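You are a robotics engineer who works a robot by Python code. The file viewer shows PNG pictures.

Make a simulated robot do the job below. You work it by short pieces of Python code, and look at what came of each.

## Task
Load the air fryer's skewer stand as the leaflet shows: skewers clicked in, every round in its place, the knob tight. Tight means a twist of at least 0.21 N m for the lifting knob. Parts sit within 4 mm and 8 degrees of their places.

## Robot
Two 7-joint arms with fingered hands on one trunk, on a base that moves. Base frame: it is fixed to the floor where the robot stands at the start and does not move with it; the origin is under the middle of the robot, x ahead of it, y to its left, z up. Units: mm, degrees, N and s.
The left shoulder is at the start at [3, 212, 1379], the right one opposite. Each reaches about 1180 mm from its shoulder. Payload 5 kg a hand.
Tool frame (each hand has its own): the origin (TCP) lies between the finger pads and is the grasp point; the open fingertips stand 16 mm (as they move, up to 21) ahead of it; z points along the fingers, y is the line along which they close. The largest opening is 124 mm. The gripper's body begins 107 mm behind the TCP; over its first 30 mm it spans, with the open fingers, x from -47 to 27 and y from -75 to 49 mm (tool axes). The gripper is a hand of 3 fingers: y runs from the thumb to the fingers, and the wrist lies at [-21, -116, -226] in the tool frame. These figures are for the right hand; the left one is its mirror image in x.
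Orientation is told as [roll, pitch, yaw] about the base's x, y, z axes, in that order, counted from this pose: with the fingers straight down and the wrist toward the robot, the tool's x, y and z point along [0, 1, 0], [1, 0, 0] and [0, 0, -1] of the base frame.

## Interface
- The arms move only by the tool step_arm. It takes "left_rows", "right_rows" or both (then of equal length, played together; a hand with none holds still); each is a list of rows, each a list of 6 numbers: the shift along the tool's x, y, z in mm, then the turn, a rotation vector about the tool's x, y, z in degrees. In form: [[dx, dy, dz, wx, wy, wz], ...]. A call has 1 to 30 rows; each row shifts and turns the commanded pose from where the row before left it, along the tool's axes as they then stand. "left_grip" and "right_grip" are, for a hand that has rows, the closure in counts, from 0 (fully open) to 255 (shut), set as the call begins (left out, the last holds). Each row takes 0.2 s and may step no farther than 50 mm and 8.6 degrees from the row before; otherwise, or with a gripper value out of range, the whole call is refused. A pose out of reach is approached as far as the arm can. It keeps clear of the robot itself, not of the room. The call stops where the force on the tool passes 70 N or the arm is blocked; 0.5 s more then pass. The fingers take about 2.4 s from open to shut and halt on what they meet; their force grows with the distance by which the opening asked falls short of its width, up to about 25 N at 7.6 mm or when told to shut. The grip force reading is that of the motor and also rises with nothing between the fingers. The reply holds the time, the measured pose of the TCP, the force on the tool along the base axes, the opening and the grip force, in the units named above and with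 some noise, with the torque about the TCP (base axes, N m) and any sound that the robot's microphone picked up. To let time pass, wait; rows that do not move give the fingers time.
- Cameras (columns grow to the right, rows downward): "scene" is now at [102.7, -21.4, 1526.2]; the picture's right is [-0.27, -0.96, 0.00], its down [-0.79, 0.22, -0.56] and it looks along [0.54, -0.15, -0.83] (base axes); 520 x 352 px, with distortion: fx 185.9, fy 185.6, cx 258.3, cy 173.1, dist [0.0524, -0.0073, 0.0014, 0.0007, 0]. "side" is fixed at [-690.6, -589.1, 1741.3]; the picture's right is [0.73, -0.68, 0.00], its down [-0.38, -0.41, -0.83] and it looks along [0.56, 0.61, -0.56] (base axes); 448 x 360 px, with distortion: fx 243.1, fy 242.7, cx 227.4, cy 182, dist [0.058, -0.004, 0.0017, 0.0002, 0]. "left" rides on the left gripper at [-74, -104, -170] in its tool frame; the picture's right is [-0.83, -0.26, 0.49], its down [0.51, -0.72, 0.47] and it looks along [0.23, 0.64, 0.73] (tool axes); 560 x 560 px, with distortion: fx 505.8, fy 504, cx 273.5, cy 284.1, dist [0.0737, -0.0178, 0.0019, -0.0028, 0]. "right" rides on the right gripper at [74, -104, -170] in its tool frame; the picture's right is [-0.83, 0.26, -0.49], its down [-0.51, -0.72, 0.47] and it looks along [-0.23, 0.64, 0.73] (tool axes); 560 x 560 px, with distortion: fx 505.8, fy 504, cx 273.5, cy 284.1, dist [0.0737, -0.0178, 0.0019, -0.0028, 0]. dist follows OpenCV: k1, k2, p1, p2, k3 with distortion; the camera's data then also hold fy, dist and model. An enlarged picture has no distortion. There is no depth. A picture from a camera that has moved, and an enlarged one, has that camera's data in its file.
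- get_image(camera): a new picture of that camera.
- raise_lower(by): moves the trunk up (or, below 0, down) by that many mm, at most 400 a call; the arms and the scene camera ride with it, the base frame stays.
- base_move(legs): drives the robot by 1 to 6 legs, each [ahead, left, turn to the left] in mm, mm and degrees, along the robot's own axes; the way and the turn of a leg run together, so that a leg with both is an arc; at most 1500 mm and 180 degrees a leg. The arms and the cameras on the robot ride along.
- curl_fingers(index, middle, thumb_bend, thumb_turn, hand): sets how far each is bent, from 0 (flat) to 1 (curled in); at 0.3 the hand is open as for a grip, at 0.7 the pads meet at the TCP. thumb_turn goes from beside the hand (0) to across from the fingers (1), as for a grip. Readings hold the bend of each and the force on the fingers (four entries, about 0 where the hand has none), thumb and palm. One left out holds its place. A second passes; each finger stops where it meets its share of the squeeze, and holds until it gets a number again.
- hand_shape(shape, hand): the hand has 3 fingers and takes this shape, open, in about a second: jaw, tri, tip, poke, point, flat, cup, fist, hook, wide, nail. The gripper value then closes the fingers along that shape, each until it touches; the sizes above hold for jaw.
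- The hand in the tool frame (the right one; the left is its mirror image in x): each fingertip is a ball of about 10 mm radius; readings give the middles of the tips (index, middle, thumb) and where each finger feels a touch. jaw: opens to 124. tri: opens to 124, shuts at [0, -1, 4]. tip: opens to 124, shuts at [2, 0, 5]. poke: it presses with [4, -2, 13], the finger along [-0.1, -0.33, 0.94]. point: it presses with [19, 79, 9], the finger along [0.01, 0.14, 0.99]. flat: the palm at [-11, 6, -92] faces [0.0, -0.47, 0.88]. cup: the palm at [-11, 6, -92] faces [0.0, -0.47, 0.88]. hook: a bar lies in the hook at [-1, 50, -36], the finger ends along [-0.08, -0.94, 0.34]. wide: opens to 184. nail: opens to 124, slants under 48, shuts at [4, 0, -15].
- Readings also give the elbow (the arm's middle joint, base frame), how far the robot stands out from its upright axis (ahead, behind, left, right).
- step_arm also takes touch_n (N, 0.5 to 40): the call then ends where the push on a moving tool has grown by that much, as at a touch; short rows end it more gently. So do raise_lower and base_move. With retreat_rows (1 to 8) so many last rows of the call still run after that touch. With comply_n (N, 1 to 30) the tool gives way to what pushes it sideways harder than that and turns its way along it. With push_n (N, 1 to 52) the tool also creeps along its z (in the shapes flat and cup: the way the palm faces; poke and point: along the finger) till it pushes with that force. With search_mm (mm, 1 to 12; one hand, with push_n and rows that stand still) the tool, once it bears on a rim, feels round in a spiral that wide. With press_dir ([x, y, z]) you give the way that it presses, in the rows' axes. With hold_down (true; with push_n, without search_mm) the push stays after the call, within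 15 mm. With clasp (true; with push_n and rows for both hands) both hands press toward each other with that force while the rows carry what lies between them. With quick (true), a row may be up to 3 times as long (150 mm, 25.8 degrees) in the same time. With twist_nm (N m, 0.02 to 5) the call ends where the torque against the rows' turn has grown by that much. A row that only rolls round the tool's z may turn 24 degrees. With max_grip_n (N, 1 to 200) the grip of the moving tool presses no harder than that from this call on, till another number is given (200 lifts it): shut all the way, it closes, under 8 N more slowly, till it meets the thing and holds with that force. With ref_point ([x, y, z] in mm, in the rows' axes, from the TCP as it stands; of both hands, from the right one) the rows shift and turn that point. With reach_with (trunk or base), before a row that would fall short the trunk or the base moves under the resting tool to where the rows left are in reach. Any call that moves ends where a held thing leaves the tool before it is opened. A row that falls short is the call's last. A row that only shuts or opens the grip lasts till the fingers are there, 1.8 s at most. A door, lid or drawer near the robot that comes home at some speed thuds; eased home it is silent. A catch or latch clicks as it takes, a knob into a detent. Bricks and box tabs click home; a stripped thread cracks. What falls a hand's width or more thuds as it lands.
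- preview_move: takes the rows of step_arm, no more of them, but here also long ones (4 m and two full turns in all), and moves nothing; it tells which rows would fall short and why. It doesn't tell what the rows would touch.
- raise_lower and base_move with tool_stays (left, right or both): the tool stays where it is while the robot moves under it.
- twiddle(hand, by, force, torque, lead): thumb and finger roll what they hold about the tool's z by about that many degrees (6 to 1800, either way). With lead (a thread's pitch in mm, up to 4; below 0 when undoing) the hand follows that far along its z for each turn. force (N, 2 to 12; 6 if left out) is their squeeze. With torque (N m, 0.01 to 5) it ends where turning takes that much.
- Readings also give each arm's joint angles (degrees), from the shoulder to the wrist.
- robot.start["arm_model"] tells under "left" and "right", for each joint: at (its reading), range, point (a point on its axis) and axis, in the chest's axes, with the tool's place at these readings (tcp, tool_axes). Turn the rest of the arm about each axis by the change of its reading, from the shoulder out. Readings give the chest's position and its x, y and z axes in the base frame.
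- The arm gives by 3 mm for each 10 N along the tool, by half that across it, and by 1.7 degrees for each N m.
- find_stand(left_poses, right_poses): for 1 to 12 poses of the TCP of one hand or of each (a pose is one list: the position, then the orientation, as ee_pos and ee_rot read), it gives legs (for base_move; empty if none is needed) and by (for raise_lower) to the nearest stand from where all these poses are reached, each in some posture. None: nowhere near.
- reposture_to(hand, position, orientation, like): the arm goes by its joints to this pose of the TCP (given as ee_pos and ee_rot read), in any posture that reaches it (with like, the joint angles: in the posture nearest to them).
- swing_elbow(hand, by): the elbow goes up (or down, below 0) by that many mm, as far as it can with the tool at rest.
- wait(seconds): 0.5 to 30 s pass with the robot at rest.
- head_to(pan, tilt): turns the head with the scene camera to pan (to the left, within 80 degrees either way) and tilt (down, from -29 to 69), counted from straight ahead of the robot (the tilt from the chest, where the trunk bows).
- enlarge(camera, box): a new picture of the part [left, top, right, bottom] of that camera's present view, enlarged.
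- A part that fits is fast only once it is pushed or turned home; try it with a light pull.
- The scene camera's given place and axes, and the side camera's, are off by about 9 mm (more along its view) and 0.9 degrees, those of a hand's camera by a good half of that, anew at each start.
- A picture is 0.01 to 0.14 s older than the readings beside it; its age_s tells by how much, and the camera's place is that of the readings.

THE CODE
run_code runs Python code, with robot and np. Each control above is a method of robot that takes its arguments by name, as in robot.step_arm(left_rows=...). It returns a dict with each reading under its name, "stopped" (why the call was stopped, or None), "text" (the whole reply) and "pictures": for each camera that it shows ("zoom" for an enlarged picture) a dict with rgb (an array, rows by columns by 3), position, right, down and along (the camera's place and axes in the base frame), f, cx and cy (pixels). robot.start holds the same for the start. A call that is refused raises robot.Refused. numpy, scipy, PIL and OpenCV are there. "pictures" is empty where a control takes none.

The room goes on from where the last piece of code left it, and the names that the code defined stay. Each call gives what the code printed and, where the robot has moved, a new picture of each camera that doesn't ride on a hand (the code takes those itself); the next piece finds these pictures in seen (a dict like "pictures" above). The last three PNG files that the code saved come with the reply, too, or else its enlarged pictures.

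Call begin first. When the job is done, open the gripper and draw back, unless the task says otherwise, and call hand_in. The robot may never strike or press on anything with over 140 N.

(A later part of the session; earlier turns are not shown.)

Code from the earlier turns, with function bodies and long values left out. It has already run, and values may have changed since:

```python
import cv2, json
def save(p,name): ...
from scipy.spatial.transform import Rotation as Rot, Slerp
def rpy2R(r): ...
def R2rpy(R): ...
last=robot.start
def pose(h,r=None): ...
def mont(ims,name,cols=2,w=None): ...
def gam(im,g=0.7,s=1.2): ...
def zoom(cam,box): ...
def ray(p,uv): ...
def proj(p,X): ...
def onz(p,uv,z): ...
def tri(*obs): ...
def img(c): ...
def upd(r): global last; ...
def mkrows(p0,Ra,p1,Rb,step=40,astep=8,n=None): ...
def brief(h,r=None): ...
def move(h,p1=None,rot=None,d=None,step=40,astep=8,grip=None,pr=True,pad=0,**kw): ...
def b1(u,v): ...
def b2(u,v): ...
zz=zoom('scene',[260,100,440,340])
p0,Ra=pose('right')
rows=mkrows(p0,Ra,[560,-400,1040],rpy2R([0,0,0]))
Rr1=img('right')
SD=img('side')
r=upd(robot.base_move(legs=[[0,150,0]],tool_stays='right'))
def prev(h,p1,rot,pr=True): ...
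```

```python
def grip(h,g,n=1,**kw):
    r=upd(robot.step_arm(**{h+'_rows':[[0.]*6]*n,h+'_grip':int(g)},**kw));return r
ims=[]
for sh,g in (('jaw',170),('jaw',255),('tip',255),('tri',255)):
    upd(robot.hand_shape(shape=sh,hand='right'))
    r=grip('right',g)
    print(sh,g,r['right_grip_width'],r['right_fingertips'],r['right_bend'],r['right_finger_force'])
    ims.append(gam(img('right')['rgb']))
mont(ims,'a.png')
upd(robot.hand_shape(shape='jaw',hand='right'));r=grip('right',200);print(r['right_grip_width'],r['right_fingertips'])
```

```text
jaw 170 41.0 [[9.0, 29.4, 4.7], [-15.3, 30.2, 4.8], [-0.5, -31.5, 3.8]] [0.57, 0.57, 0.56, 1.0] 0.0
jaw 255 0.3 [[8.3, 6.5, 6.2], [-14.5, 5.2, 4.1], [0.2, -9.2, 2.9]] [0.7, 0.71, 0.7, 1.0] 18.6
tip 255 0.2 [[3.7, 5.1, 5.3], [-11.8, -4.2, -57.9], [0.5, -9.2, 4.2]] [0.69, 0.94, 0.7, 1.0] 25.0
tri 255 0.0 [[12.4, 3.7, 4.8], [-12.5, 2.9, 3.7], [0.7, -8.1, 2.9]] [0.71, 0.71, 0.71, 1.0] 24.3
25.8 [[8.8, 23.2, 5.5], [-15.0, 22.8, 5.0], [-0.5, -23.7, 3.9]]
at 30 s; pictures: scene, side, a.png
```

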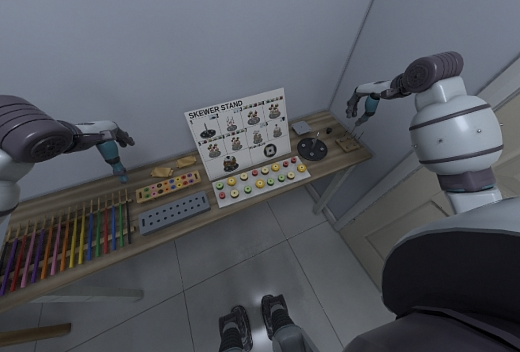

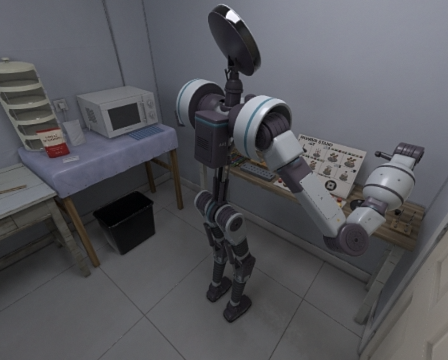

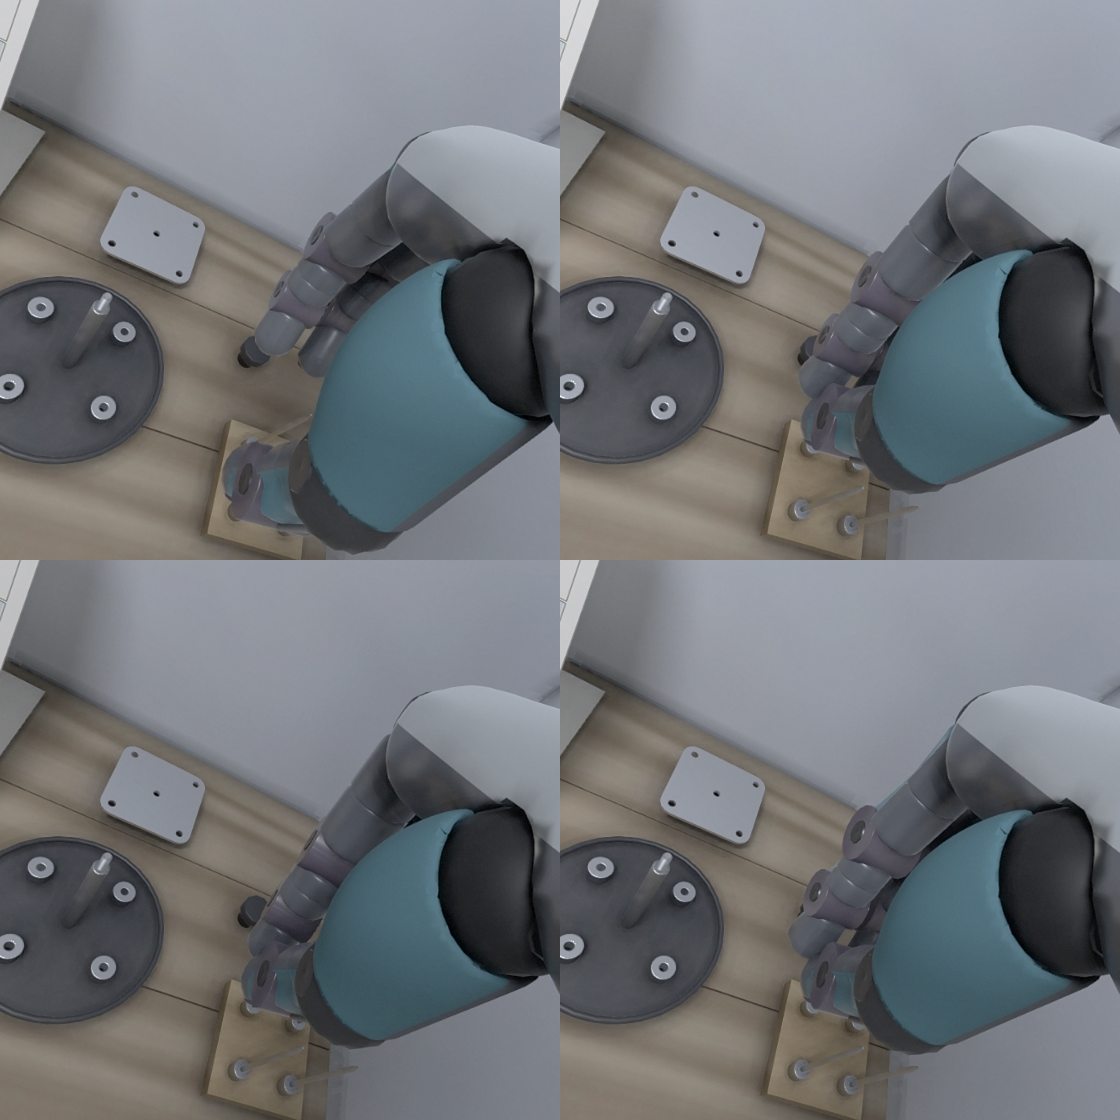

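```python
def cam_in_tool(h,p,r=None):
    P,R=pose(h,r)
    C=np.stack([p['right'],p['down'],p['along']],1)
    return R.T@(p['position']-P), R.T@C
pr_=img('right');tcR,RcR=cam_in_tool('right',pr_);print(tcR,np.round(RcR,4).tolist())
pl_=img('left');tcL,RcL=cam_in_tool('left',pl_)
print(robot.get_image(camera='right').keys())
def viewpose(target,uv,rot,z,h='right'):
    R=rpy2R(rot);tc,Rc=(tcR,RcR) if h=='right' else (tcL,RcL)
    v=R@Rc@np.array([(uv[0]-273.5)/505.8,(uv[1]-284.1)/504,1.])
    cz=z+(R@tc)[2]
    s=(target[2]-cz)/v[2]
    return np.array(target)-s*v-R@tc
C0=np.array([648,-313,820.])
for rot,uv,z in [([0,0,0],(130,400),990),([0,0,45],(130,400),990),([0,0,85],(130,430),990),([0,0,-40],(130,400),1000),([0,15,20],(130,420),980),([0,-20,20],(150,250),980)]:
    P=viewpose(C0,uv,rot,z);R=rpy2R(rot);print(rot,P,'cam',P+R@tcR,'wrist',P+R@np.array([-21,-116,-226]))
```

```text
[  74.4 -104.5 -171.8] [[-0.8314, -0.5045, -0.2327], [0.2599, -0.7233, 0.6398], [-0.4911, 0.4715, 0.7324]]
dict_keys(['stopped', 'text', 'taken', 'pictures'])
[0, 0, 0] [ 613.1 -348.1  990. ] cam [ 508.6 -273.7 1161.8] wrist [ 497.1 -369.1 1216. ]
[0, 0, 45] [ 648.1 -362.5  990. ] cam [ 521.6 -383.7 1161.8] wrist [ 580.9 -459.3 1216. ]
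[0, 0, 85] [ 672.4 -331.6  990. ] cam [ 589.2 -429.2 1161.8] wrist [ 683.2 -449.  1216. ]
[0, 0, -40] [ 596.4 -313.9 1000. ] cam [ 564.1 -189.8 1171.8] wrist [ 494.  -255.4 1226. ]
[0, 15, 20] [ 680.2 -333.4  980. ] cam [ 601.7 -282.8 1173. ] wrist [ 637.  -371.5 1228.3]
[0, -20, 20] [ 403.3 -483.6  980. ] cam [ 230.4 -467.4 1105.7] wrist [ 235.4 -567.1 1152.7]
at 30 s; pictures: none, as the robot has not moved
```

```python
np.set_printoptions(precision=2,suppress=True,linewidth=160)
for i in range(5):
    r=upd(robot.wait(seconds=0.5));p=img('right');p2=img('right')
    print(r['right_ee_pos'],r['right_ee_rot'],p['position'],p2['position'],p['along']*100,cam_in_tool('right',p)[0],r['robot x, y, heading'],r['right_joint angles'])
print(robot.get_image(camera='right')['taken'])
```

```text
[560.8, -401.8, 1039.5] [0.0, 0.0, 0.0] [ 456.3 -327.4 1211.3] [ 456.3 -327.4 1211.3] [ 63.98 -23.27 -73.25] [  74.4 -104.5 -171.8] [0.4, 150.9, -0.1] [9.6, 46.0, 19.1, 110.9, 48.6, -84.0, 2.6]
[560.8, -401.8, 1039.5] [0.0, 0.0, 0.0] [ 456.3 -327.4 1211.3] [ 456.3 -327.4 1211.3] [ 63.98 -23.27 -73.24] [  74.4 -104.5 -171.8] [0.4, 150.9, -0.1] [9.6, 46.0, 19.1, 110.9, 48.6, -84.0, 2.6]
[560.8, -401.8, 1039.5] [0.0, 0.0, 0.0] [ 456.3 -327.4 1211.3] [ 456.3 -327.4 1211.3] [ 63.98 -23.27 -73.24] [  74.4 -104.5 -171.8] [0.4, 150.9, -0.1] [9.6, 46.0, 19.1, 110.9, 48.6, -84.0, 2.6]
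[560.8, -401.8, 1039.6] [0.0, 0.0, 0.0] [ 456.3 -327.4 1211.3] [ 456.3 -327.4 1211.3] [ 63.98 -23.27 -73.24] [  74.4 -104.5 -171.7] [0.4, 150.9, -0.1] [9.6, 46.0, 19.1, 110.9, 48.6, -84.0, 2.6]
[560.8, -401.8, 1039.6] [0.0, 0.0, 0.0] [ 456.3 -327.4 1211.3] [ 456.3 -327.4 1211.3] [ 63.98 -23.27 -73.24] [  74.4 -104.5 -171.7] [0.4, 150.9, -0.1] [9.6, 46.0, 19.1, 110.9, 48.6, -84.0, 2.6]
at 33 s; pictures: scene, side
```

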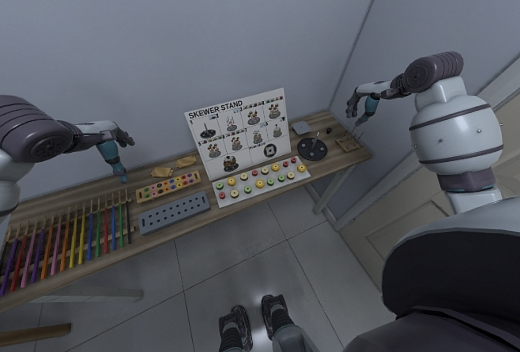

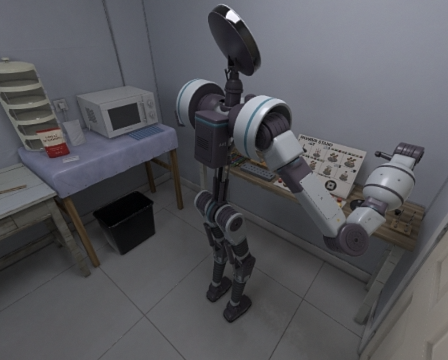

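```python
F0={'sL':[671,-273,820],'sN':[606,-289,820],'sR':[621,-353,820],'sF':[686,-337,820],'post':[648,-314,925],'plate':[802,-318,815],'knob':[730,-447,828],'blk':[600,-490,870]}
views=[]
def take(h='right',feats=F0,size=93,big=('plate','blk')):
    upd(robot.wait(seconds=0.5))
    p=img(h);V={'full':p,'pose':pose(h),'h':h,'z':{},'q':last[h+'_joint angles']}
    for k,X in feats.items():
        if (np.array(X)-p['position'])@p['along']<50: continue
        u,v=proj(p,X);s=size*(2 if k in big else 1)
        if -10<u<570 and -10<v<570:
            l=int(np.clip(u-s/2,0,560-s));t=int(np.clip(v-s/2,0,560-s))
            V['z'][k]=zoom(h,[l,t,l+s,t+s])
    return V
grip('right',255)
views.append(take())
for rot,uv,z in [([0,0,0],(130,420),990),([0,0,-40],(130,420),1000),([0,15,20],(130,440),990),([0,0,45],(130,420),990),([0,0,80],(130,440),990)]:
    P=viewpose(C0,uv,rot,z);r=move('right',P,rot);print(r['right_elbow'],r['stands out'],r['right_joint angles'])
    if r['stopped']:break
    views.append(take())
mont([gam(V['full']['rgb']) for V in views],'a.png',cols=3)
```

```text
right t=37.4 pos=[624.7, -342.9, 989.5] rot=[0.0, -0.2, -0.1] F=[0.0, -0.6, -0.4] T=[0.03, -0.02, -0.06] w=0.0 gf=24.9 stop=None
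[103.8, -386.2, 1037.7] [682.0, 260.0, 705.0, 616.0] [17.2, 41.5, 6.7, 106.2, 40.5, -80.0, 5.9]
right t=40.1 pos=[610.4, -316.0, 1000.8] rot=[0.0, -0.2, -40.0] F=[-0.2, -0.2, -0.8] T=[0.04, -0.02, 0.02] w=0.0 gf=24.9 stop=None
[133.5, -322.8, 998.6] [665.0, 260.0, 705.0, 556.0] [20.5, 32.6, 2.3, 113.9, 9.3, -99.1, 41.9]
right t=43.4 pos=[687.3, -323.5, 990.3] rot=[0.2, 14.7, 20.2] F=[0.3, 0.5, 0.1] T=[-0.03, -0.03, -0.02] w=0.0 gf=24.9 stop=None
[232.0, -365.5, 1084.0] [770.0, 260.0, 705.0, 607.0] [38.5, 39.7, -7.8, 86.1, 48.0, -92.5, -14.9]
right t=45.8 pos=[651.7, -348.4, 991.5] rot=[-0.1, 0.1, 45.1] F=[0.4, 0.2, -0.9] T=[-0.01, -0.02, 0.01] w=0.0 gf=24.5 stop=None
[170.3, -394.2, 1072.6] [711.0, 260.0, 705.0, 685.0] [29.4, 43.4, 2.3, 87.2, 68.9, -86.5, -44.5]
right t=48.4 pos=[669.9, -328.0, 988.9] rot=[0.4, -0.1, 79.8] F=[-0.6, 0.1, 0.7] T=[0.0, 0.01, 0.03] w=0.0 gf=25.3 stop=None
[248.4, -377.1, 1109.7] [721.0, 260.0, 705.0, 687.0] [43.1, 41.8, -9.0, 71.7, 78.4, -101.2, -76.1]
at 50 s; pictures: scene, side, a.png
```

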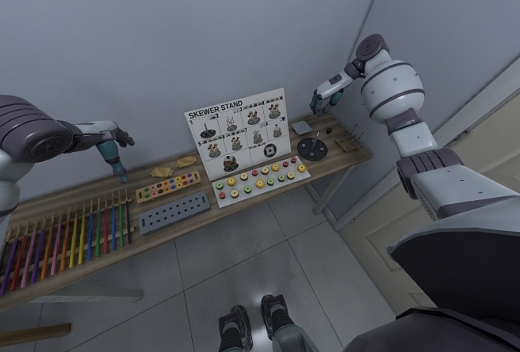

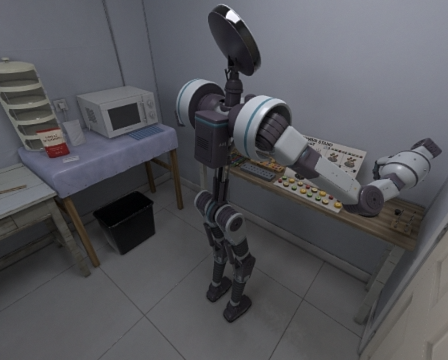

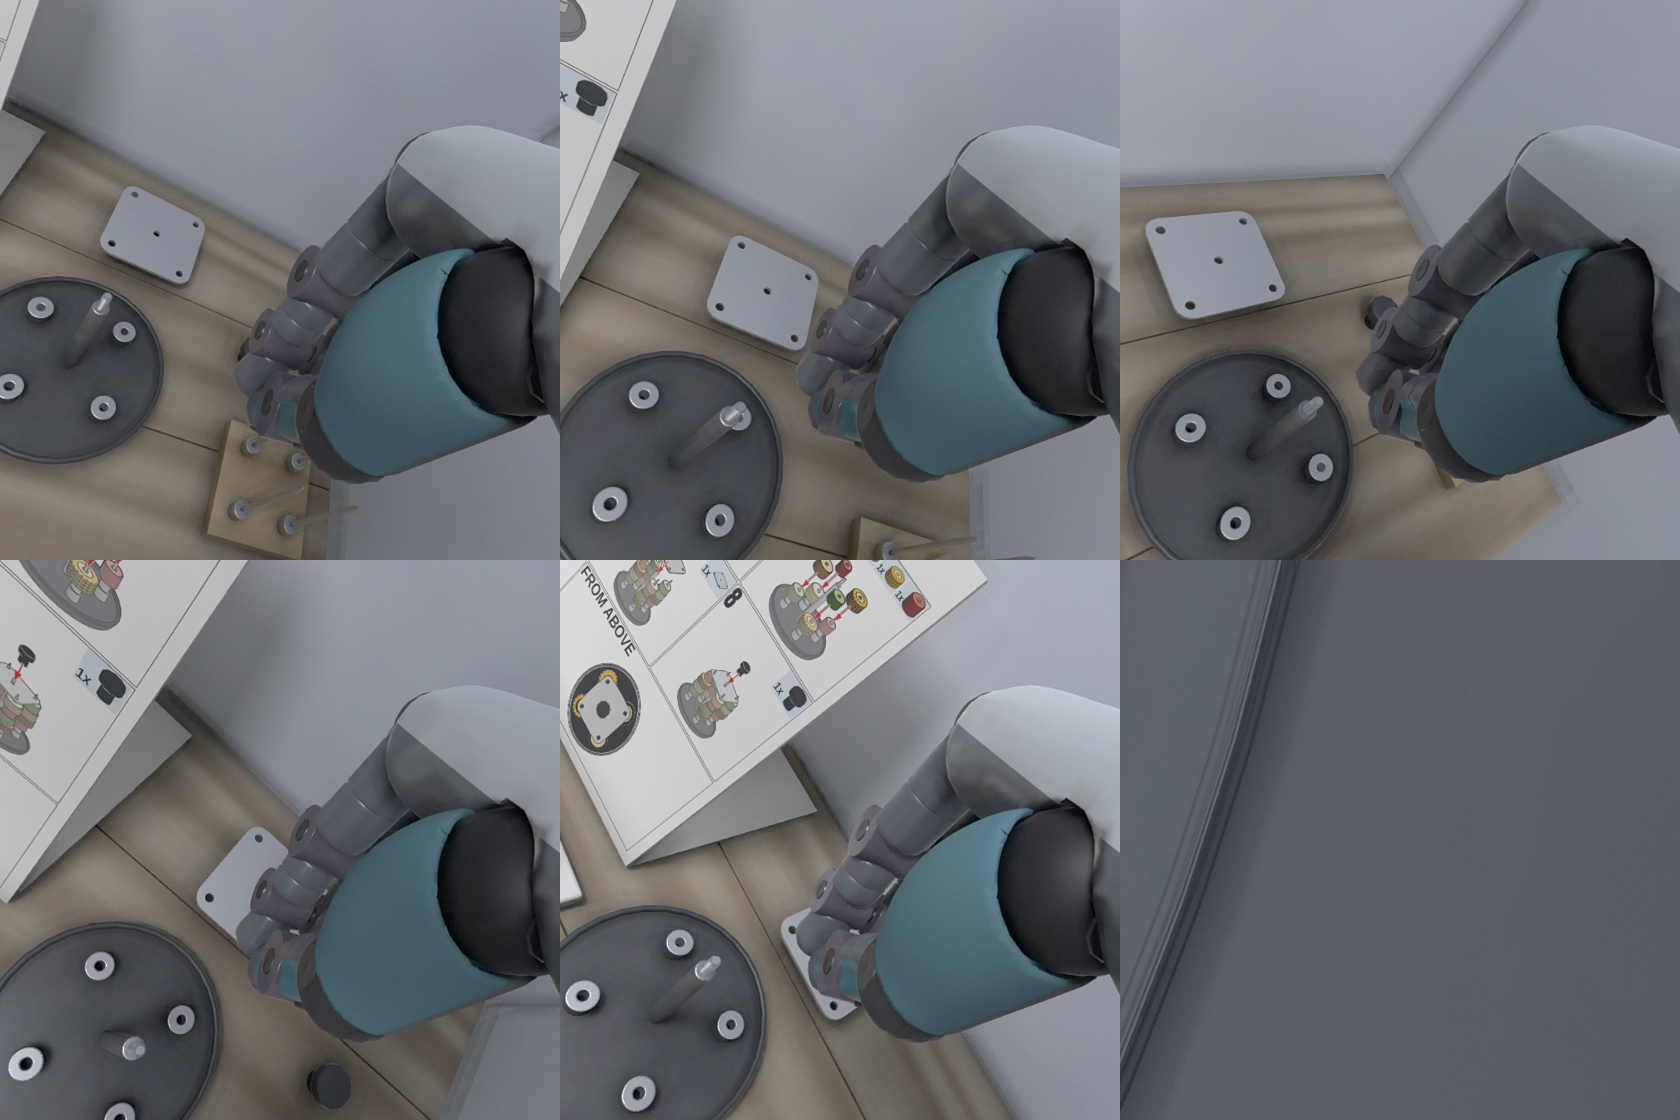

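```python
views.pop()
r=move('right',[600,-400,1010],[0,0,10])
ims=[]
for V in views:
    for k in ('sL','sN','sR','sF','post'):
        ims.append(cv2.resize(V['z'][k]['rgb'],(280,280),interpolation=cv2.INTER_AREA) if k in V['z'] else np.zeros((280,280,3),np.uint8))
mont(ims,'a.png',cols=5)
for V in views:
    P,R=V['pose'];p=V['full'];print(R.T@(p['position']-P))
```

```text
right t=53.8 pos=[599.8, -399.9, 1011.0] rot=[-0.3, -0.3, 10.1] F=[0.1, -0.9, 0.4] T=[0.0, 0.02, 0.02] w=0.0 gf=24.7 stop=None
[  74.4 -104.5 -171.8]
[  75.42 -104.73 -172.27]
[  72.75 -102.9  -173.01]
[  75.07 -103.85 -171.69]
[  73.56 -102.7  -172.25]
at 54 s; pictures: scene, side, a.png
```

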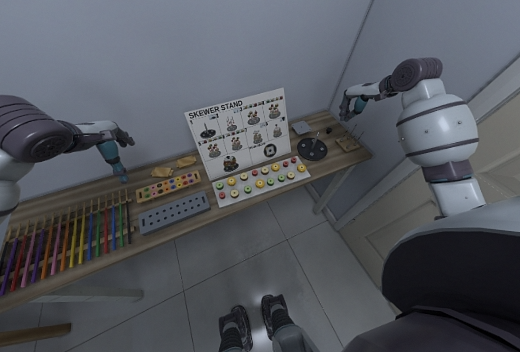

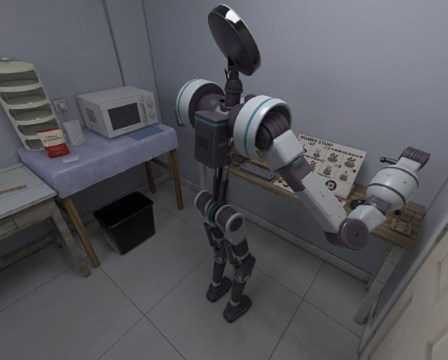

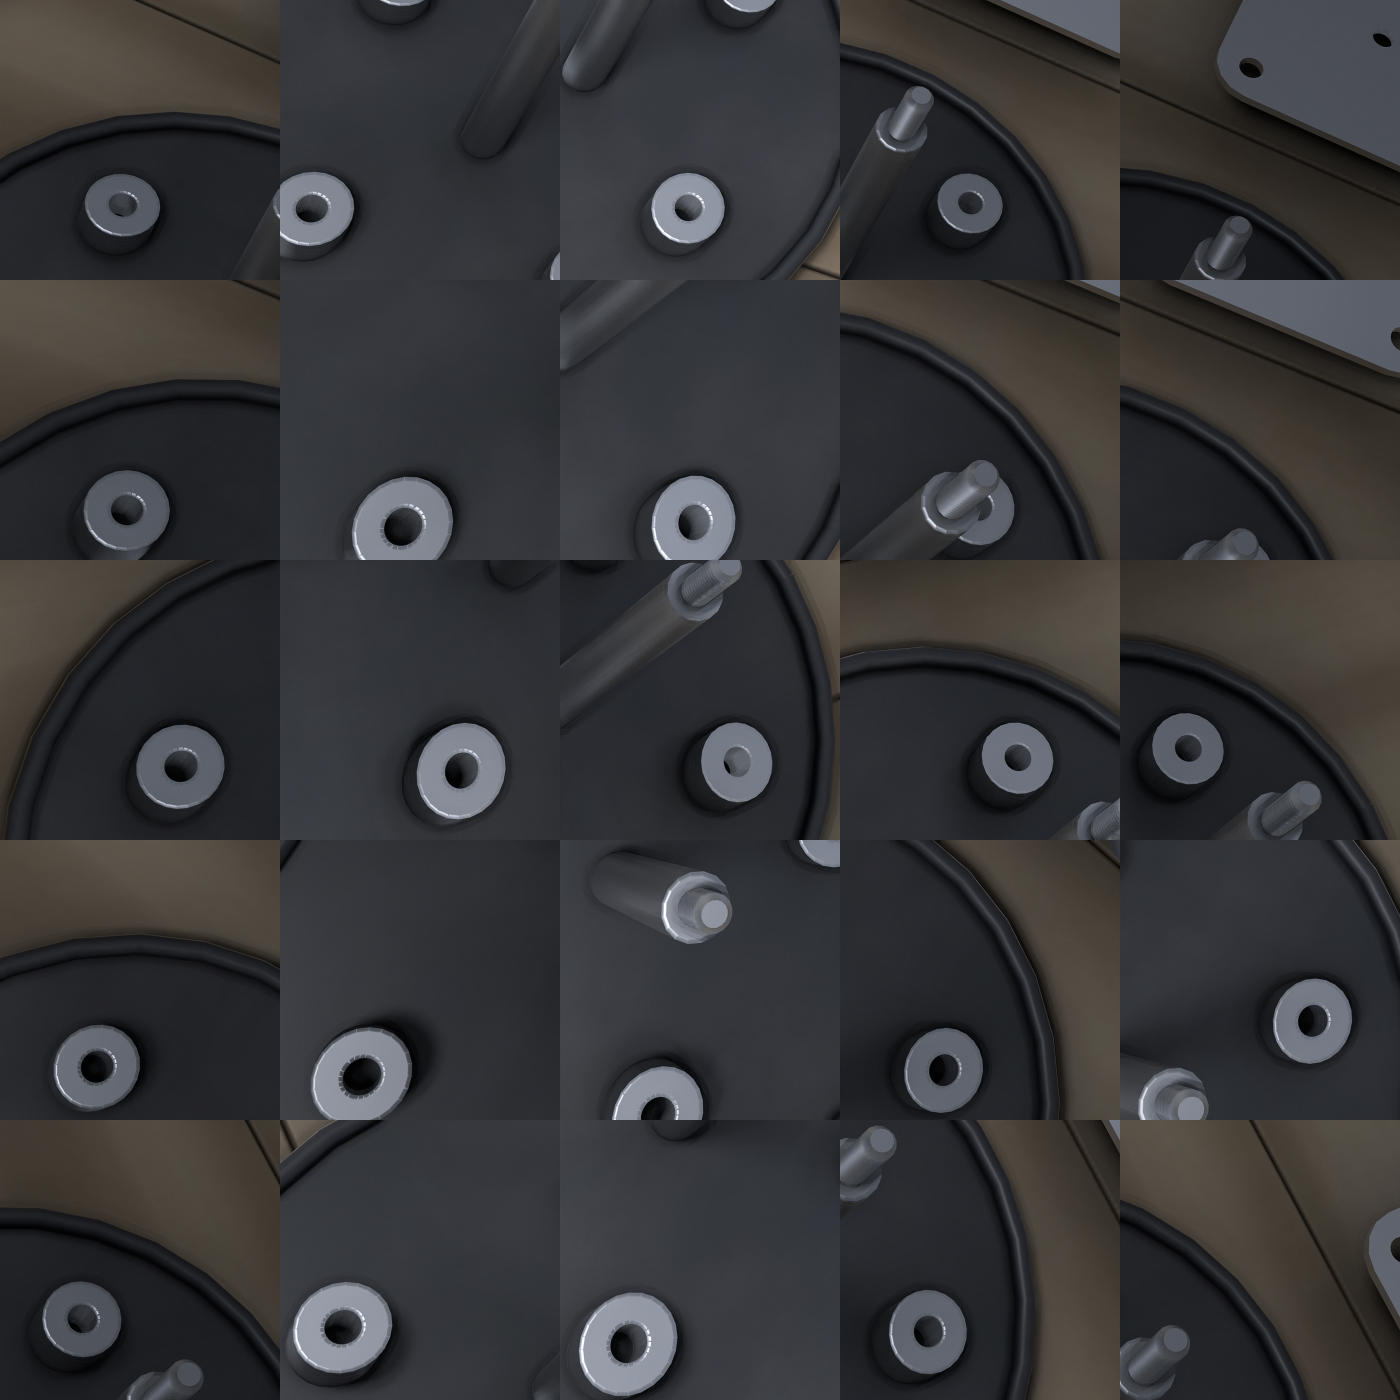

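```python
from scipy.ndimage import map_coordinates, gaussian_filter
from scipy.optimize import least_squares
def fit_ring(im,c,r0,r1,sign=-1,ch=None,n=90,it=2):
    g=gaussian_filter(im.astype(float).mean(2) if ch is None else ch(im.astype(float)),1.0)
    c=np.array(c,float)
    for _ in range(it):
        pts=[]
        for a in np.linspace(0,2*np.pi,n,endpoint=False):
            rs=np.arange(r0,r1,0.25);x=c[0]+rs*np.cos(a);y=c[1]+rs*np.sin(a)
            ok=(x>1)&(y>1)&(x<g.shape[1]-2)&(y<g.shape[0]-2)
            if ok.sum()<len(rs)*0.8: continue
            v=map_coordinates(g,[y[ok],x[ok]],order=1);dv=np.gradient(v)*(sign if sign else 1)
            if not sign: dv=np.abs(dv)
            k=np.argmax(dv);pts.append((x[ok][k],y[ok][k]))
        pts=np.array(pts,np.float32)
        best=None;rng=np.random.default_rng(0)
        def res(e,P):
            (cx,cy),(A,B),th=e;th=np.radians(th);d=P-[cx,cy]
            u=d@[np.cos(th),np.sin(th)];w=d@[-np.sin(th),np.cos(th)]
            return (np.sqrt((u/(A/2))**2+(w/(B/2))**2)-1)*(A+B)/4
        for t in range(150):
            e=cv2.fitEllipse(pts[rng.choice(len(pts),7,replace=False)])
            if not np.all(np.isfinite(e[1])) or min(e[1])<r0 or max(e[1])>2.4*r1: continue
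            inl=np.abs(res(e,pts))<1.3
            if best is None or inl.sum()>best.sum():best=inl
        e=cv2.fitEllipse(pts[best]);c=np.array(e[0])
    return c,e,best.sum()/n,pts[best]
seeds={0:{'sL':(122,204),'sN':(313-280,208),'sR':(688-560,208),'sF':(970-840,203)},
1:{'sL':(127,510-280),'sN':(403-280,524-280),'sR':(693-560,521-280)},
2:{'sL':(180,766-560),'sN':(461-280,770-560),'sR':(737-560,762-560),'sF':(1017-840,758-560)},
3:{'sL':(97,1066-840),'sN':(362-280,1075-840),'sF':(943-840,1070-840)},
4:{'sL':(82,1319-1120),'sN':(342-280,1327-1120),'sR':(628-560,1343-1120),'sF':(928-840,1331-1120)}}
obs=[];ims=[]
for i,d in seeds.items():
    for k,s in d.items():
        z=views[i]['z'][k];c,e,q,pts=fit_ring(z['rgb'],np.array(s)*2,52,112)
        obs.append((i,k,z,c));print(i,k,c,np.array(e[1]),round(q,2))
ptip={0:('sF',(921-840,95)),1:('sF',(984-840,472-280)),2:('post',(1308-1120,793-560)),3:('sR',(713-560,913-840)),4:('post',(1176-1120,1337-1120))}
for i,(k,s) in ptip.items():
    z=views[i]['z'][k];obs.append((i,'post',z,np.array(s)*2+0.5))
mont([gam(V['z']['plate']['rgb']) for V in views],'a.png',cols=3)
```

```text
0 sL [244.42 409.81] [123.97 150.79] 1.0
0 sN [ 62.05 417.31] [147.   171.88] 0.7
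0 sR [255.56 415.95] [140.87 146.01] 1.0
0 sF [259.71 406.24] [116.46 132.54] 1.0
1 sL [252.76 460.8 ] [161.1  171.99] 0.88
1 sN [244.43 494.33] [188.52 214.7 ] 0.67
1 sR [266.73 485.48] [166.16 189.9 ] 0.76
2 sL [360.35 413.  ] [166.08 177.75] 0.99
2 sN [361.67 421.73] [173.15 195.93] 1.0
2 sR [352.96 404.26] [141.6  159.55] 1.0
2 sF [354.66 395.83] [136.95 147.19] 1.0
3 sL [194.73 452.51] [164.36 172.24] 0.78
3 sN [165.01 471.88] [181.65 210.46] 0.61
3 sF [206.59 460.46] [155.23 171.09] 0.93
4 sL [163.25 398.16] [149.99 158.65] 1.0
4 sN [124.48 414.98] [178.23 202.35] 0.93
4 sR [135.95 448.15] [186.74 215.76] 1.0
4 sF [175.42 423.56] [154.82 168.02] 1.0
at 54 s; pictures: a.png
```

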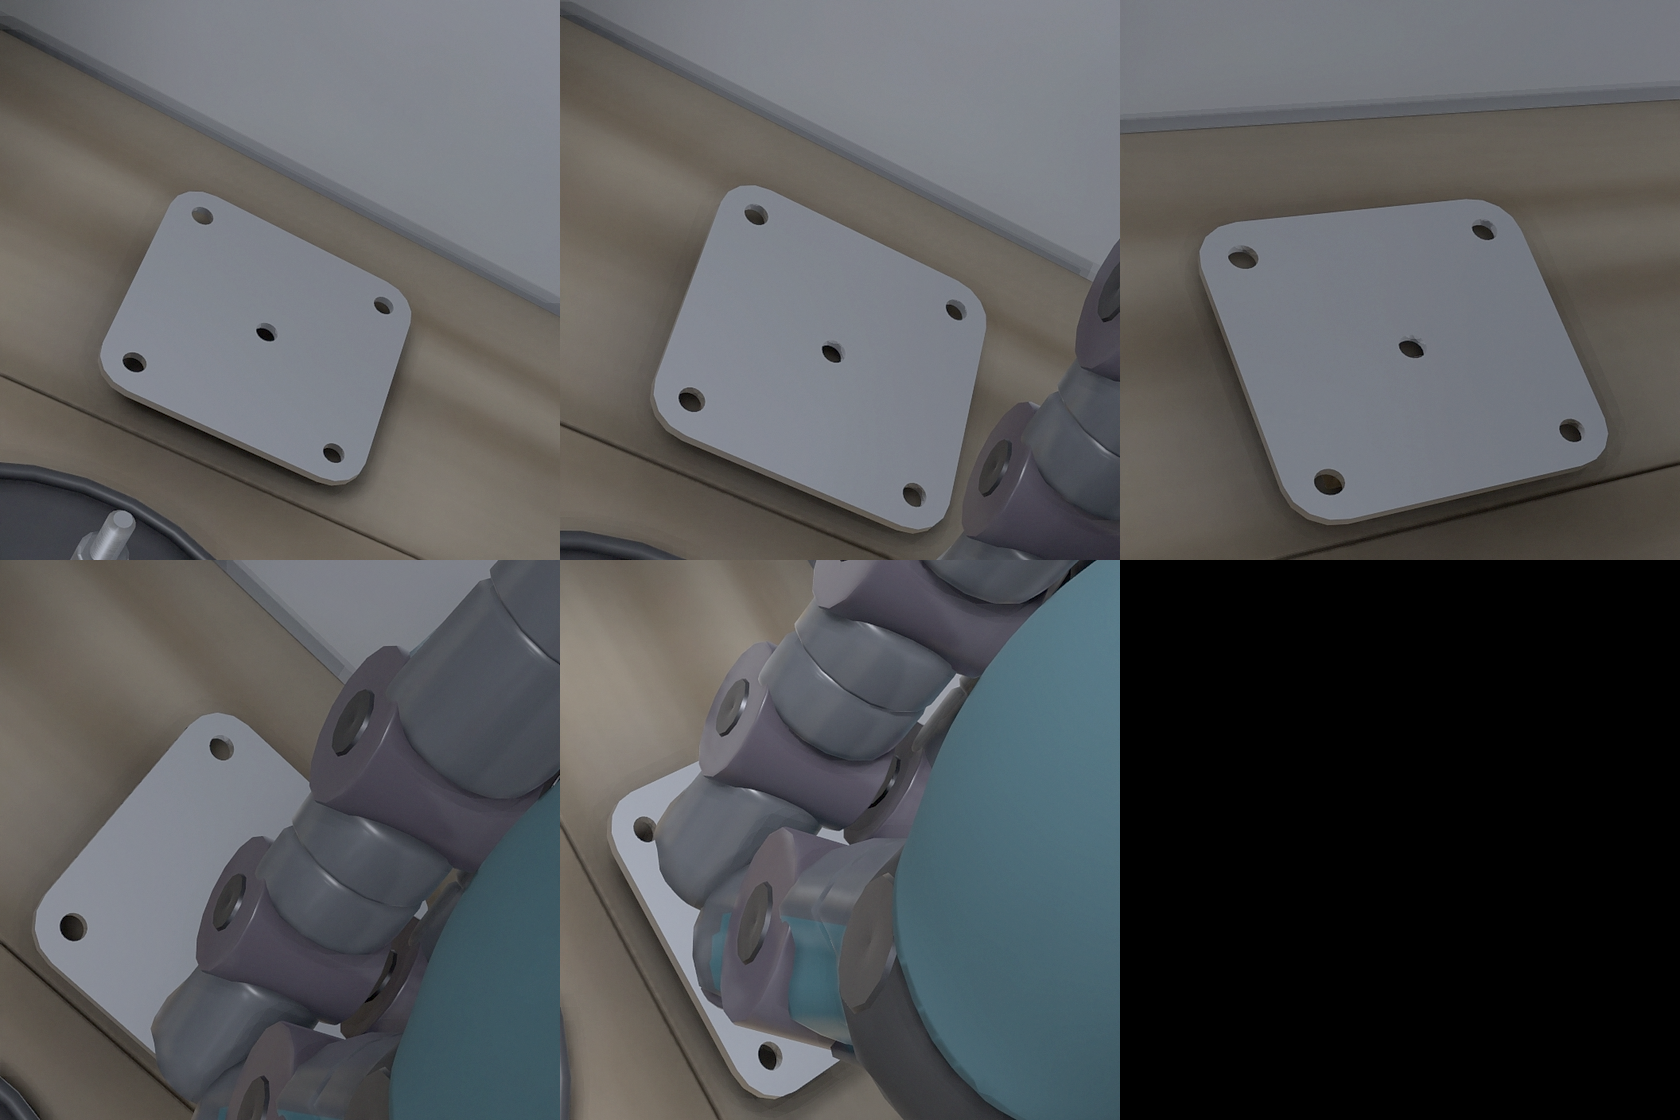

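```python
ph={0:{'pFL':(202,215),'pFR':(383,305),'pC':(266,332),'pNL':(134,361),'pNR':(333,452)},
1:{'pFL':(756-560,214),'pFR':(955-560,309),'pC':(833-560,351),'pNL':(691-560,399),'pNR':(914-560,494)},
2:{'pFL':(1243-1120,256),'pFR':(1484-1120,229),'pC':(1411-1120,347),'pNL':(1329-1120,481),'pNR':(1572-1120,430)},
3:{'pFL':(221,747-560),'pNL':(73,927-560)},
4:{'pNL':(645-560,828-560),'pNR':(770-560,1056-560)}}
for i,d in ph.items():
    for k,s in d.items(): obs.append((i,k,views[i]['z']['plate'],np.array(s,float)))
def ncoord(z,uv):
    o,v=ray(z,uv);C=np.stack([z['right'],z['down'],z['along']],1);w=np.linalg.solve(C,v);return w[:2]/w[2]
def camframe(V,mode):
    if mode=='cam':
        p=V['full'];C=np.stack([p['right'],p['down'],p['along']],1);return np.array(p['position']),C
    P,R=V['pose'];return P+R@tcR,R@RcR
def BA(obs,mode,views=views,pr=True):
    names=sorted({o[1] for o in obs})
    X0=[tri(*[(o[2],o[3]) for o in obs if o[1]==n])[0] for n in names]
    N=[ncoord(o[2],o[3]) for o in obs]
    def f(x):
        dR=Rot.from_rotvec(x[3:6],degrees=True).as_matrix();res=[]
        for o,nn in zip(obs,N):
            c,C=camframe(views[o[0]],mode);c=c+C@x[:3];C=C@dR
            X=x[6+3*names.index(o[1]):][:3];w=C.T@(X-c);res+=list((w[:2]/w[2]-nn)*w[2])
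        return np.array(res+list(x[:3]*0.02)+list(x[3:6]*0.1))
    s=least_squares(f,np.r_[np.zeros(6),np.ravel(X0)])
    rr=s.fun[:-6].reshape(-1,2)
    if pr:
        print(mode,'rms',np.sqrt((rr**2).mean()),'corr',s.x[:6]);
        cov=np.linalg.inv(s.jac.T@s.jac)*(rr**2).mean();print('sd',np.sqrt(np.diag(cov))[:9])
    return s.x[:6],{n:s.x[6+3*i:9+3*i] for i,n in enumerate(names)},rr
for mode in ('cam','tool'):
    cx_,PT,rr=BA(obs,mode)
    for k,v in PT.items():print(k,v)
z=views[0]['z']['sL'];print(z['along'],views[0]['full']['along'],z['f'],z['cx'],z['cy'])
```

```text
cam rms 0.4690611682983762 corr [-3.05  0.26  3.31  0.25  0.65 -0.36]
sd [1.23 2.16 1.81 0.3  0.14 0.18 1.16 0.71 1.89]
pC [ 778.8  -325.38  819.97]
pFL [ 806.54 -288.35  820.59]
pFR [ 815.39 -353.39  820.58]
pNL [ 741.16 -296.9   822.06]
pNR [ 750.11 -361.85  821.98]
post [ 631.05 -320.55  922.07]
sF [ 670.47 -345.33  820.79]
sL [ 655.39 -281.93  819.93]
sN [ 591.73 -296.95  820.03]
sR [ 606.67 -360.63  820.61]
tool rms 0.3374965523995739 corr [-0.44  0.63 11.24  0.54  0.04 -0.83]
sd [0.87 1.53 1.31 0.22 0.1  0.13 0.84 0.5  1.36]
pC [ 778.93 -323.84  819.18]
pFL [ 805.55 -287.35  820.16]
pFR [ 815.29 -351.01  819.51]
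pNL [ 741.14 -296.37  821.64]
pNR [ 750.75 -359.96  821.04]
post [ 633.46 -321.14  920.47]
sF [ 672.16 -344.82  819.58]
sL [ 656.79 -282.54  819.45]
sN [ 594.32 -298.03  819.41]
sR [ 609.72 -360.47  819.58]
[ 0.64 -0.23 -0.73] [ 0.64 -0.23 -0.73] 3069.2 1631.3 272.3
at 54 s; pictures: none, as the robot has not moved
```

```python
for V in views:
    P,R=V['pose'];c,C=camframe(V,'cam');print(R.T@(c-P)-tcR,Rot.from_matrix(R.T@C@RcR.T).as_rotvec(degrees=True),V['q'])
F1={k:PT[k] for k in ('sL','sN','sR','sF','post')};F1['plate']=PT['pC'];F1['knob']=[712,-455,828];F1['blk']=[585,-497,870]
for rot,uv,z in [([0,0,-20],(100,200),1000),([0,0,-70],(110,420),1000),([0,0,-70],(130,330),1080),([0,-10,30],(130,330),975)]:
    P=viewpose(C0+[-17,-8,0],uv,rot,z);R=rpy2R(rot);print(rot,P,'cam',P+R@tcR,'wrist',P+R@np.array([-21,-116,-226]))
```

```text
[0. 0. 0.] [ 0. -0. -0.] [9.6, 46.0, 19.1, 110.9, 48.6, -84.0, 2.6]
[ 1.02 -0.23 -0.47] [ 0.01 -0.28 -0.25] [17.2, 41.5, 6.7, 106.1, 40.5, -80.0, 5.9]
[-1.65  1.6  -1.21] [-0.04 -0.01 -0.07] [20.5, 32.6, 2.2, 113.9, 9.3, -99.1, 41.8]
[0.67 0.65 0.11] [-0.13 -0.03 -0.24] [38.4, 39.7, -7.7, 86.0, 48.2, -92.5, -15.0]
[-0.84  1.8  -0.45] [-0.08  0.05 -0.16] [29.5, 43.3, 2.2, 87.1, 68.8, -86.6, -44.3]
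[0, 0, -20] [ 413.82 -383.36 1000.  ] cam [ 341.06 -277.7  1171.8 ] wrist [ 297.63 -363.42 1226.  ]
[0, 0, -70] [ 586.66 -315.71 1000.  ] cam [ 620.83 -192.07 1171.8 ] wrist [ 527.25 -213.89 1226.  ]
[0, 0, -70] [ 535.04 -215.85 1080.  ] cam [ 569.21  -92.2  1251.8 ] wrist [ 475.63 -114.02 1306.  ]
[0, -10, 30] [ 562.99 -427.6   975.  ] cam [ 410.83 -429.54 1126.04] wrist [ 440.57 -522.53 1177.42]
at 54 s; pictures: none, as the robot has not moved
```

```python
for P,rot in [([414,-383,1000],[0,0,-20]),([587,-316,1000],[0,0,-70]),([535,-216,1080],[0,0,-70])]:
    r=move('right',P,rot);print(r['right_elbow'],r['stands out'],r['right_joint angles'])
    if r['stopped']:break
    views.append(take(feats=F1))
B0=np.array([585,-497,870.])
for rot,uv,z in [([0,0,-70],(130,420),1000),([0,0,-35],(120,400),1000)]:
    P=viewpose(B0,uv,rot,z);print(P);P[1]=max(P[1],-500)
    r=move('right',P,rot);print(r['right_elbow'],r['stands out'],r['right_joint angles'])
    if r['stopped']:break
    views.append(take(feats=F1,size=110))
mont([gam(V['full']['rgb']) for V in views[5:]],'a.png',cols=3)
```

```text
right t=57.3 pos=[414.7, -383.7, 998.9] rot=[-0.1, -0.4, -20.0] F=[0.1, 0.1, 0.1] T=[0.03, 0.01, 0.01] w=0.0 gf=25.4 stop=None
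[-80.2, -336.5, 991.9] [658.0, 260.0, 705.0, 596.0] [-9.8, 32.1, 33.6, 130.7, 33.1, -89.0, 15.9]
right t=60.5 pos=[585.5, -315.5, 1001.5] rot=[-0.2, 0.0, -70.0] F=[0.7, -0.2, 0.0] T=[0.03, 0.0, 0.02] w=0.0 gf=24.7 stop=None
[166.9, -249.8, 970.7] [657.0, 260.0, 705.0, 526.0] [23.8, 22.9, 2.5, 113.1, -12.9, -114.8, 56.2]
right t=63.7 pos=[535.1, -214.5, 1080.2] rot=[-0.2, 0.0, -69.9] F=[-0.6, 0.9, 0.3] T=[0.01, 0.02, 0.01] w=0.0 gf=24.8 stop=None
[225.3, -9.0, 955.9] [658.0, 260.0, 705.0, 426.0] [29.9, -7.3, 11.5, 126.0, -48.6, -115.5, 25.5]
[ 550.21 -501.57 1000.  ]
right t=67.6 pos=[548.9, -501.6, 996.5] rot=[0.3, 0.1, -69.8] F=[-0.1, -0.2, -0.1] T=[-0.02, 0.0, -0.04] w=0.0 gf=25.2 stop=None
[208.7, -177.8, 960.9] [658.0, 260.0, 705.0, 712.0] [29.3, 11.4, 34.4, 105.7, -22.9, -97.4, 23.2]
[ 546.24 -524.8  1000.  ]
right t=69.9 pos=[546.3, -499.0, 999.9] rot=[0.1, 0.2, -35.2] F=[0.5, -0.3, 0.0] T=[-0.01, 0.01, -0.02] w=0.0 gf=24.8 stop=None
[168.6, -226.5, 963.0] [658.0, 260.0, 705.0, 703.0] [24.5, 17.2, 37.9, 107.1, 5.0, -94.9, -3.1]
at 71 s; pictures: scene, side, a.png
```

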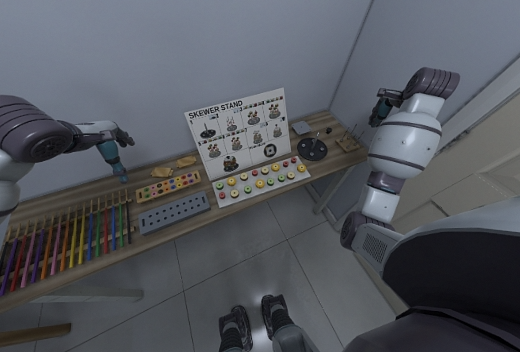

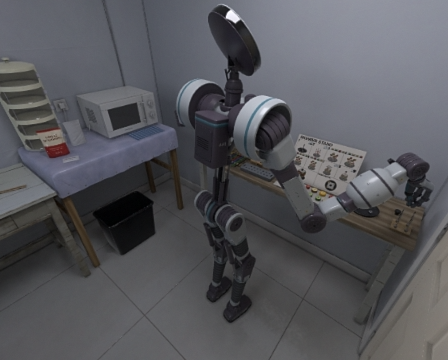

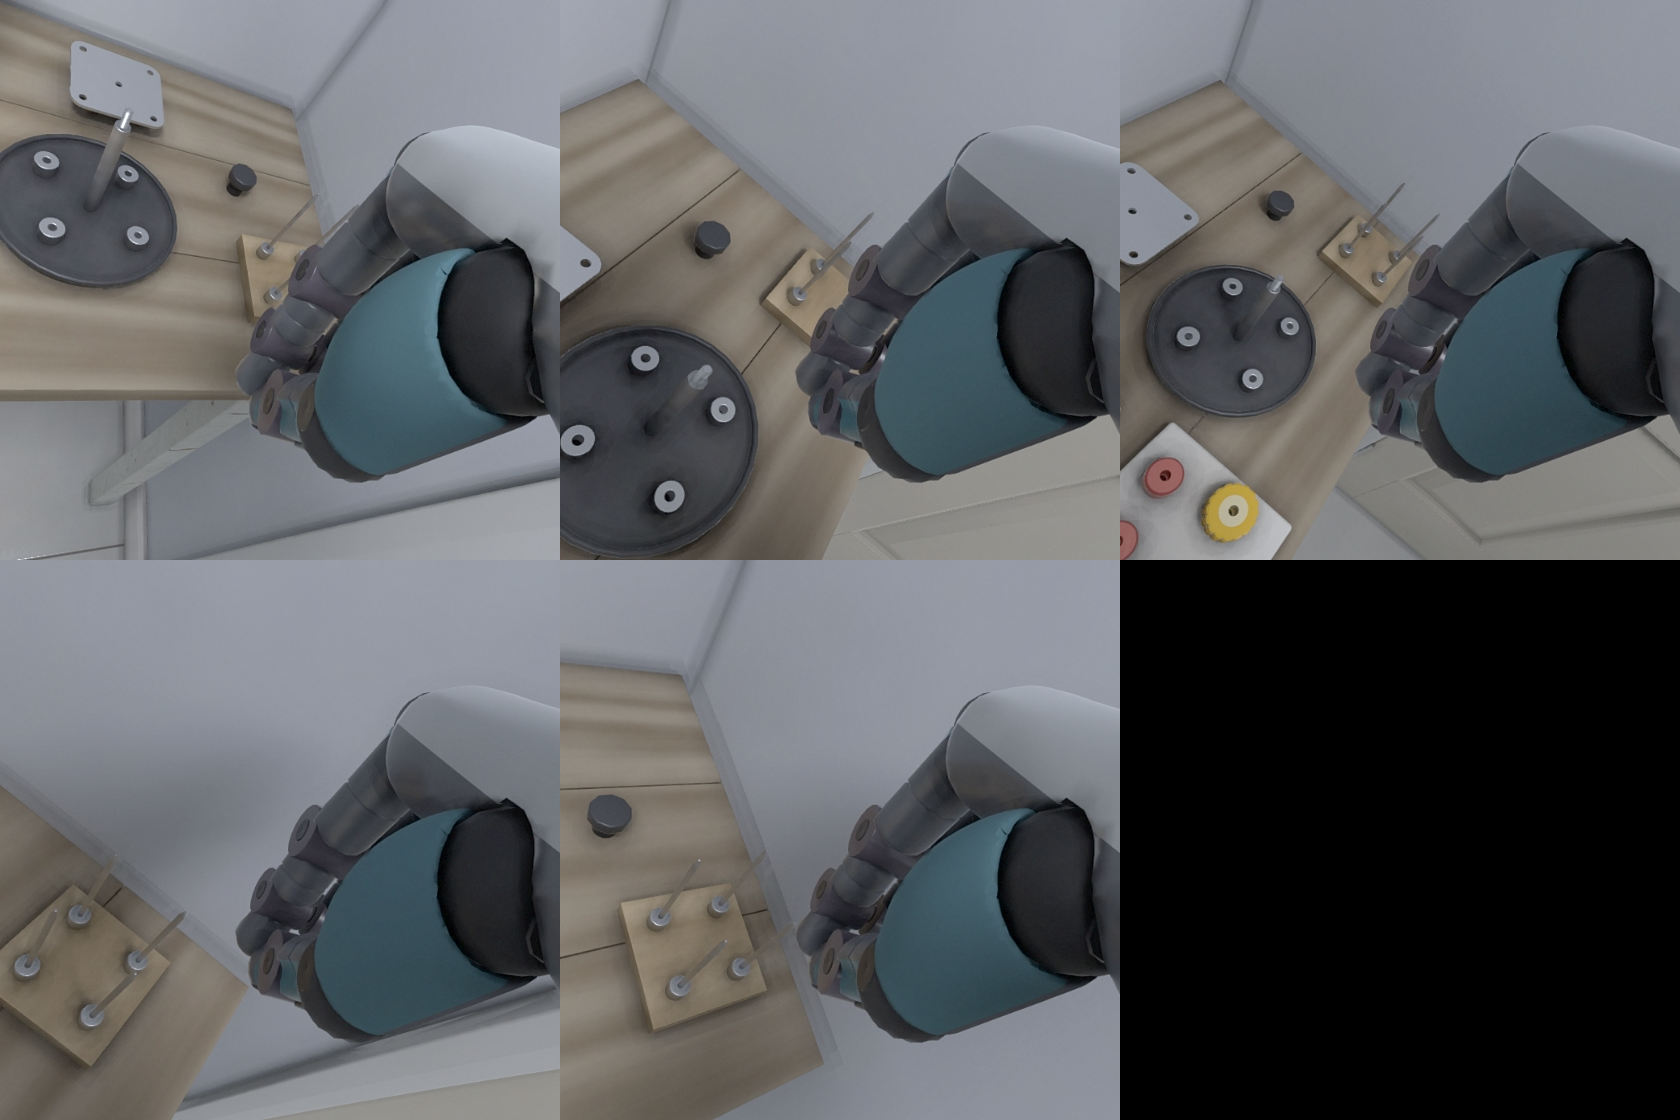

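```python
def corrected(p,x,V=None,mode='cam'):
    q=dict(p)
    if mode=='cam': c=np.array(p['position']);C=np.stack([p['right'],p['down'],p['along']],1)
    else: c,C=camframe(V,'tool')
    c=c+C@x[:3];C=C@Rot.from_rotvec(x[3:6],degrees=True).as_matrix()
    q.update(position=c,right=C[:,0],down=C[:,1],along=C[:,2]);return q
cxc,PTc,_=BA(obs,'cam',pr=False)
ims=[]
for i in (5,6,7):
    for k in ('sL','sN','sR','sF'):
        z=views[i]['z'][k];zc=corrected(z,cxc);s=proj(zc,PTc[k]);dep=(PTc[k]-zc['position'])@zc['along'];rp=9*z['f']/dep
        c,e,q,pts=fit_ring(z['rgb'],s,rp*0.6,rp*1.35)
        print(i,k,s,c,np.array(e[1])*dep/z['f'],round(q,2))
        obs.append((i,k,z,c))
for i in (5,6,7):
    ims+= [gam(views[i]['z'][k]['rgb']) for k in ('post','plate','blk')]
mont(ims,'a.png',cols=3)
mont([gam(views[i]['z']['blk']['rgb']) for i in (8,9,0)],'b.png',cols=3)
```

```text
5 sL [248.67 284.03] [248.57 277.83] [13.44 20.02] 1.0
5 sN [239.39 293.41] [239.39 286.22] [14.65 19.66] 1.0
5 sR [263.55 303.06] [261.92 297.01] [14.09 18.69] 1.0
5 sF [269.62 287.58] [268.41 285.03] [13.   19.01] 1.0
6 sL [120.48 309.17] [110.38 292.9 ] [17.82 20.36] 1.0
6 sN [264.39 335.65] [255.13 320.02] [17.89 19.63] 1.0
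6 sR [281.4 317.3] [272.72 304.48] [17.07 18.07] 1.0
6 sF [274.74 295.41] [266.85 283.22] [16.89 18.76] 1.0
7 sL [252.49 297.83] [259.77 295.01] [16.51 19.13] 1.0
7 sN [260.42 313.36] [268.07 309.88] [17.   18.14] 1.0
7 sR [275.3  301.64] [280.84 299.95] [15.48 18.15] 1.0
7 sF [266.29 290.88] [273.45 290.21] [15.36 18.71] 1.0
Traceback (most recent call last):
  File "code20", line 17, in <module>
    ims+= [gam(views[i]['z'][k]['rgb']) for k in ('post','plate','blk')]
               ~~~~~~~~~~~~~^^^
KeyError: 'plate'
at 71 s; pictures: none, as the robot has not moved
```

```python
for mode in ('cam','tool'):
    cx_,PT,rr=BA(obs,mode)
    for i in range(8):
        m=np.array([o[0]==i for o in obs]);print(i,rr[m].mean(0),rr[m].std(0))
    for k,v in PT.items():print(k,v)
mont([gam(views[i]['z'][k]['rgb']) for i,k in ((5,'post'),(6,'post'),(7,'post'),(5,'plate'),(5,'blk'),(7,'blk'))],'a.png',cols=3)
mont([gam(views[i]['z']['blk']['rgb']) for i in (8,9,0)],'b.png',cols=3)
```

```text
cam rms 0.5134873877296482 corr [-1.32  3.3   6.68  0.48  0.3  -0.15]
sd [0.93 1.23 1.18 0.15 0.11 0.1  1.17 0.47 1.89]
0 [ 0.13 -0.04] [0.19 0.22]
1 [ 0.23 -1.03] [0.1  0.33]
2 [-0.    0.27] [0.14 0.23]
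3 [0.38 0.18] [0.14 0.14]
4 [-0.9   0.42] [0.19 0.11]
5 [ 0.33 -0.05] [0.02 0.15]
6 [0.46 0.9 ] [0.12 0.03]
7 [-0.63 -0.11] [0.06 0.03]
pC [ 777.78 -325.48  819.42]
pFL [ 805.12 -288.71  820.49]
pFR [ 814.26 -353.27  819.86]
pNL [ 740.36 -297.33  821.55]
pNR [ 749.28 -361.74  821.2 ]
post [ 631.12 -321.66  920.57]
sF [ 670.28 -345.59  820.08]
sL [ 655.36 -282.57  819.47]
sN [ 592.14 -297.59  819.29]
sR [ 607.08 -360.86  819.5 ]
tool rms 0.39207967352010714 corr [-0.47 -1.43  7.42  0.32  0.32 -0.7 ]
sd [0.7  0.93 0.9  0.11 0.08 0.08 0.89 0.36 1.45]
0 [-0.25  0.32] [0.1  0.16]
1 [-0.51 -0.32] [0.08 0.1 ]
2 [ 0.5  -0.34] [0.07 0.2 ]
3 [-0.22 -0.14] [0.14 0.11]
4 [0.42 0.33] [0.25 0.11]
5 [ 0.21 -0.04] [0.06 0.08]
6 [-0.45  0.73] [0.06 0.02]
7 [ 0.35 -0.28] [0.04 0.04]
pC [ 779.71 -324.83  820.22]
pFL [ 807.14 -288.24  820.69]
pFR [ 816.15 -352.41  820.65]
pNL [ 742.05 -296.96  822.38]
pNR [ 751.28 -361.16  822.05]
post [ 633.19 -321.03  922.28]
sF [ 672.21 -345.53  820.53]
sL [ 657.11 -282.55  820.03]
sN [ 593.9  -297.82  820.31]
sR [ 609.08 -360.92  820.61]
at 71 s; pictures: a.png, b.png
```

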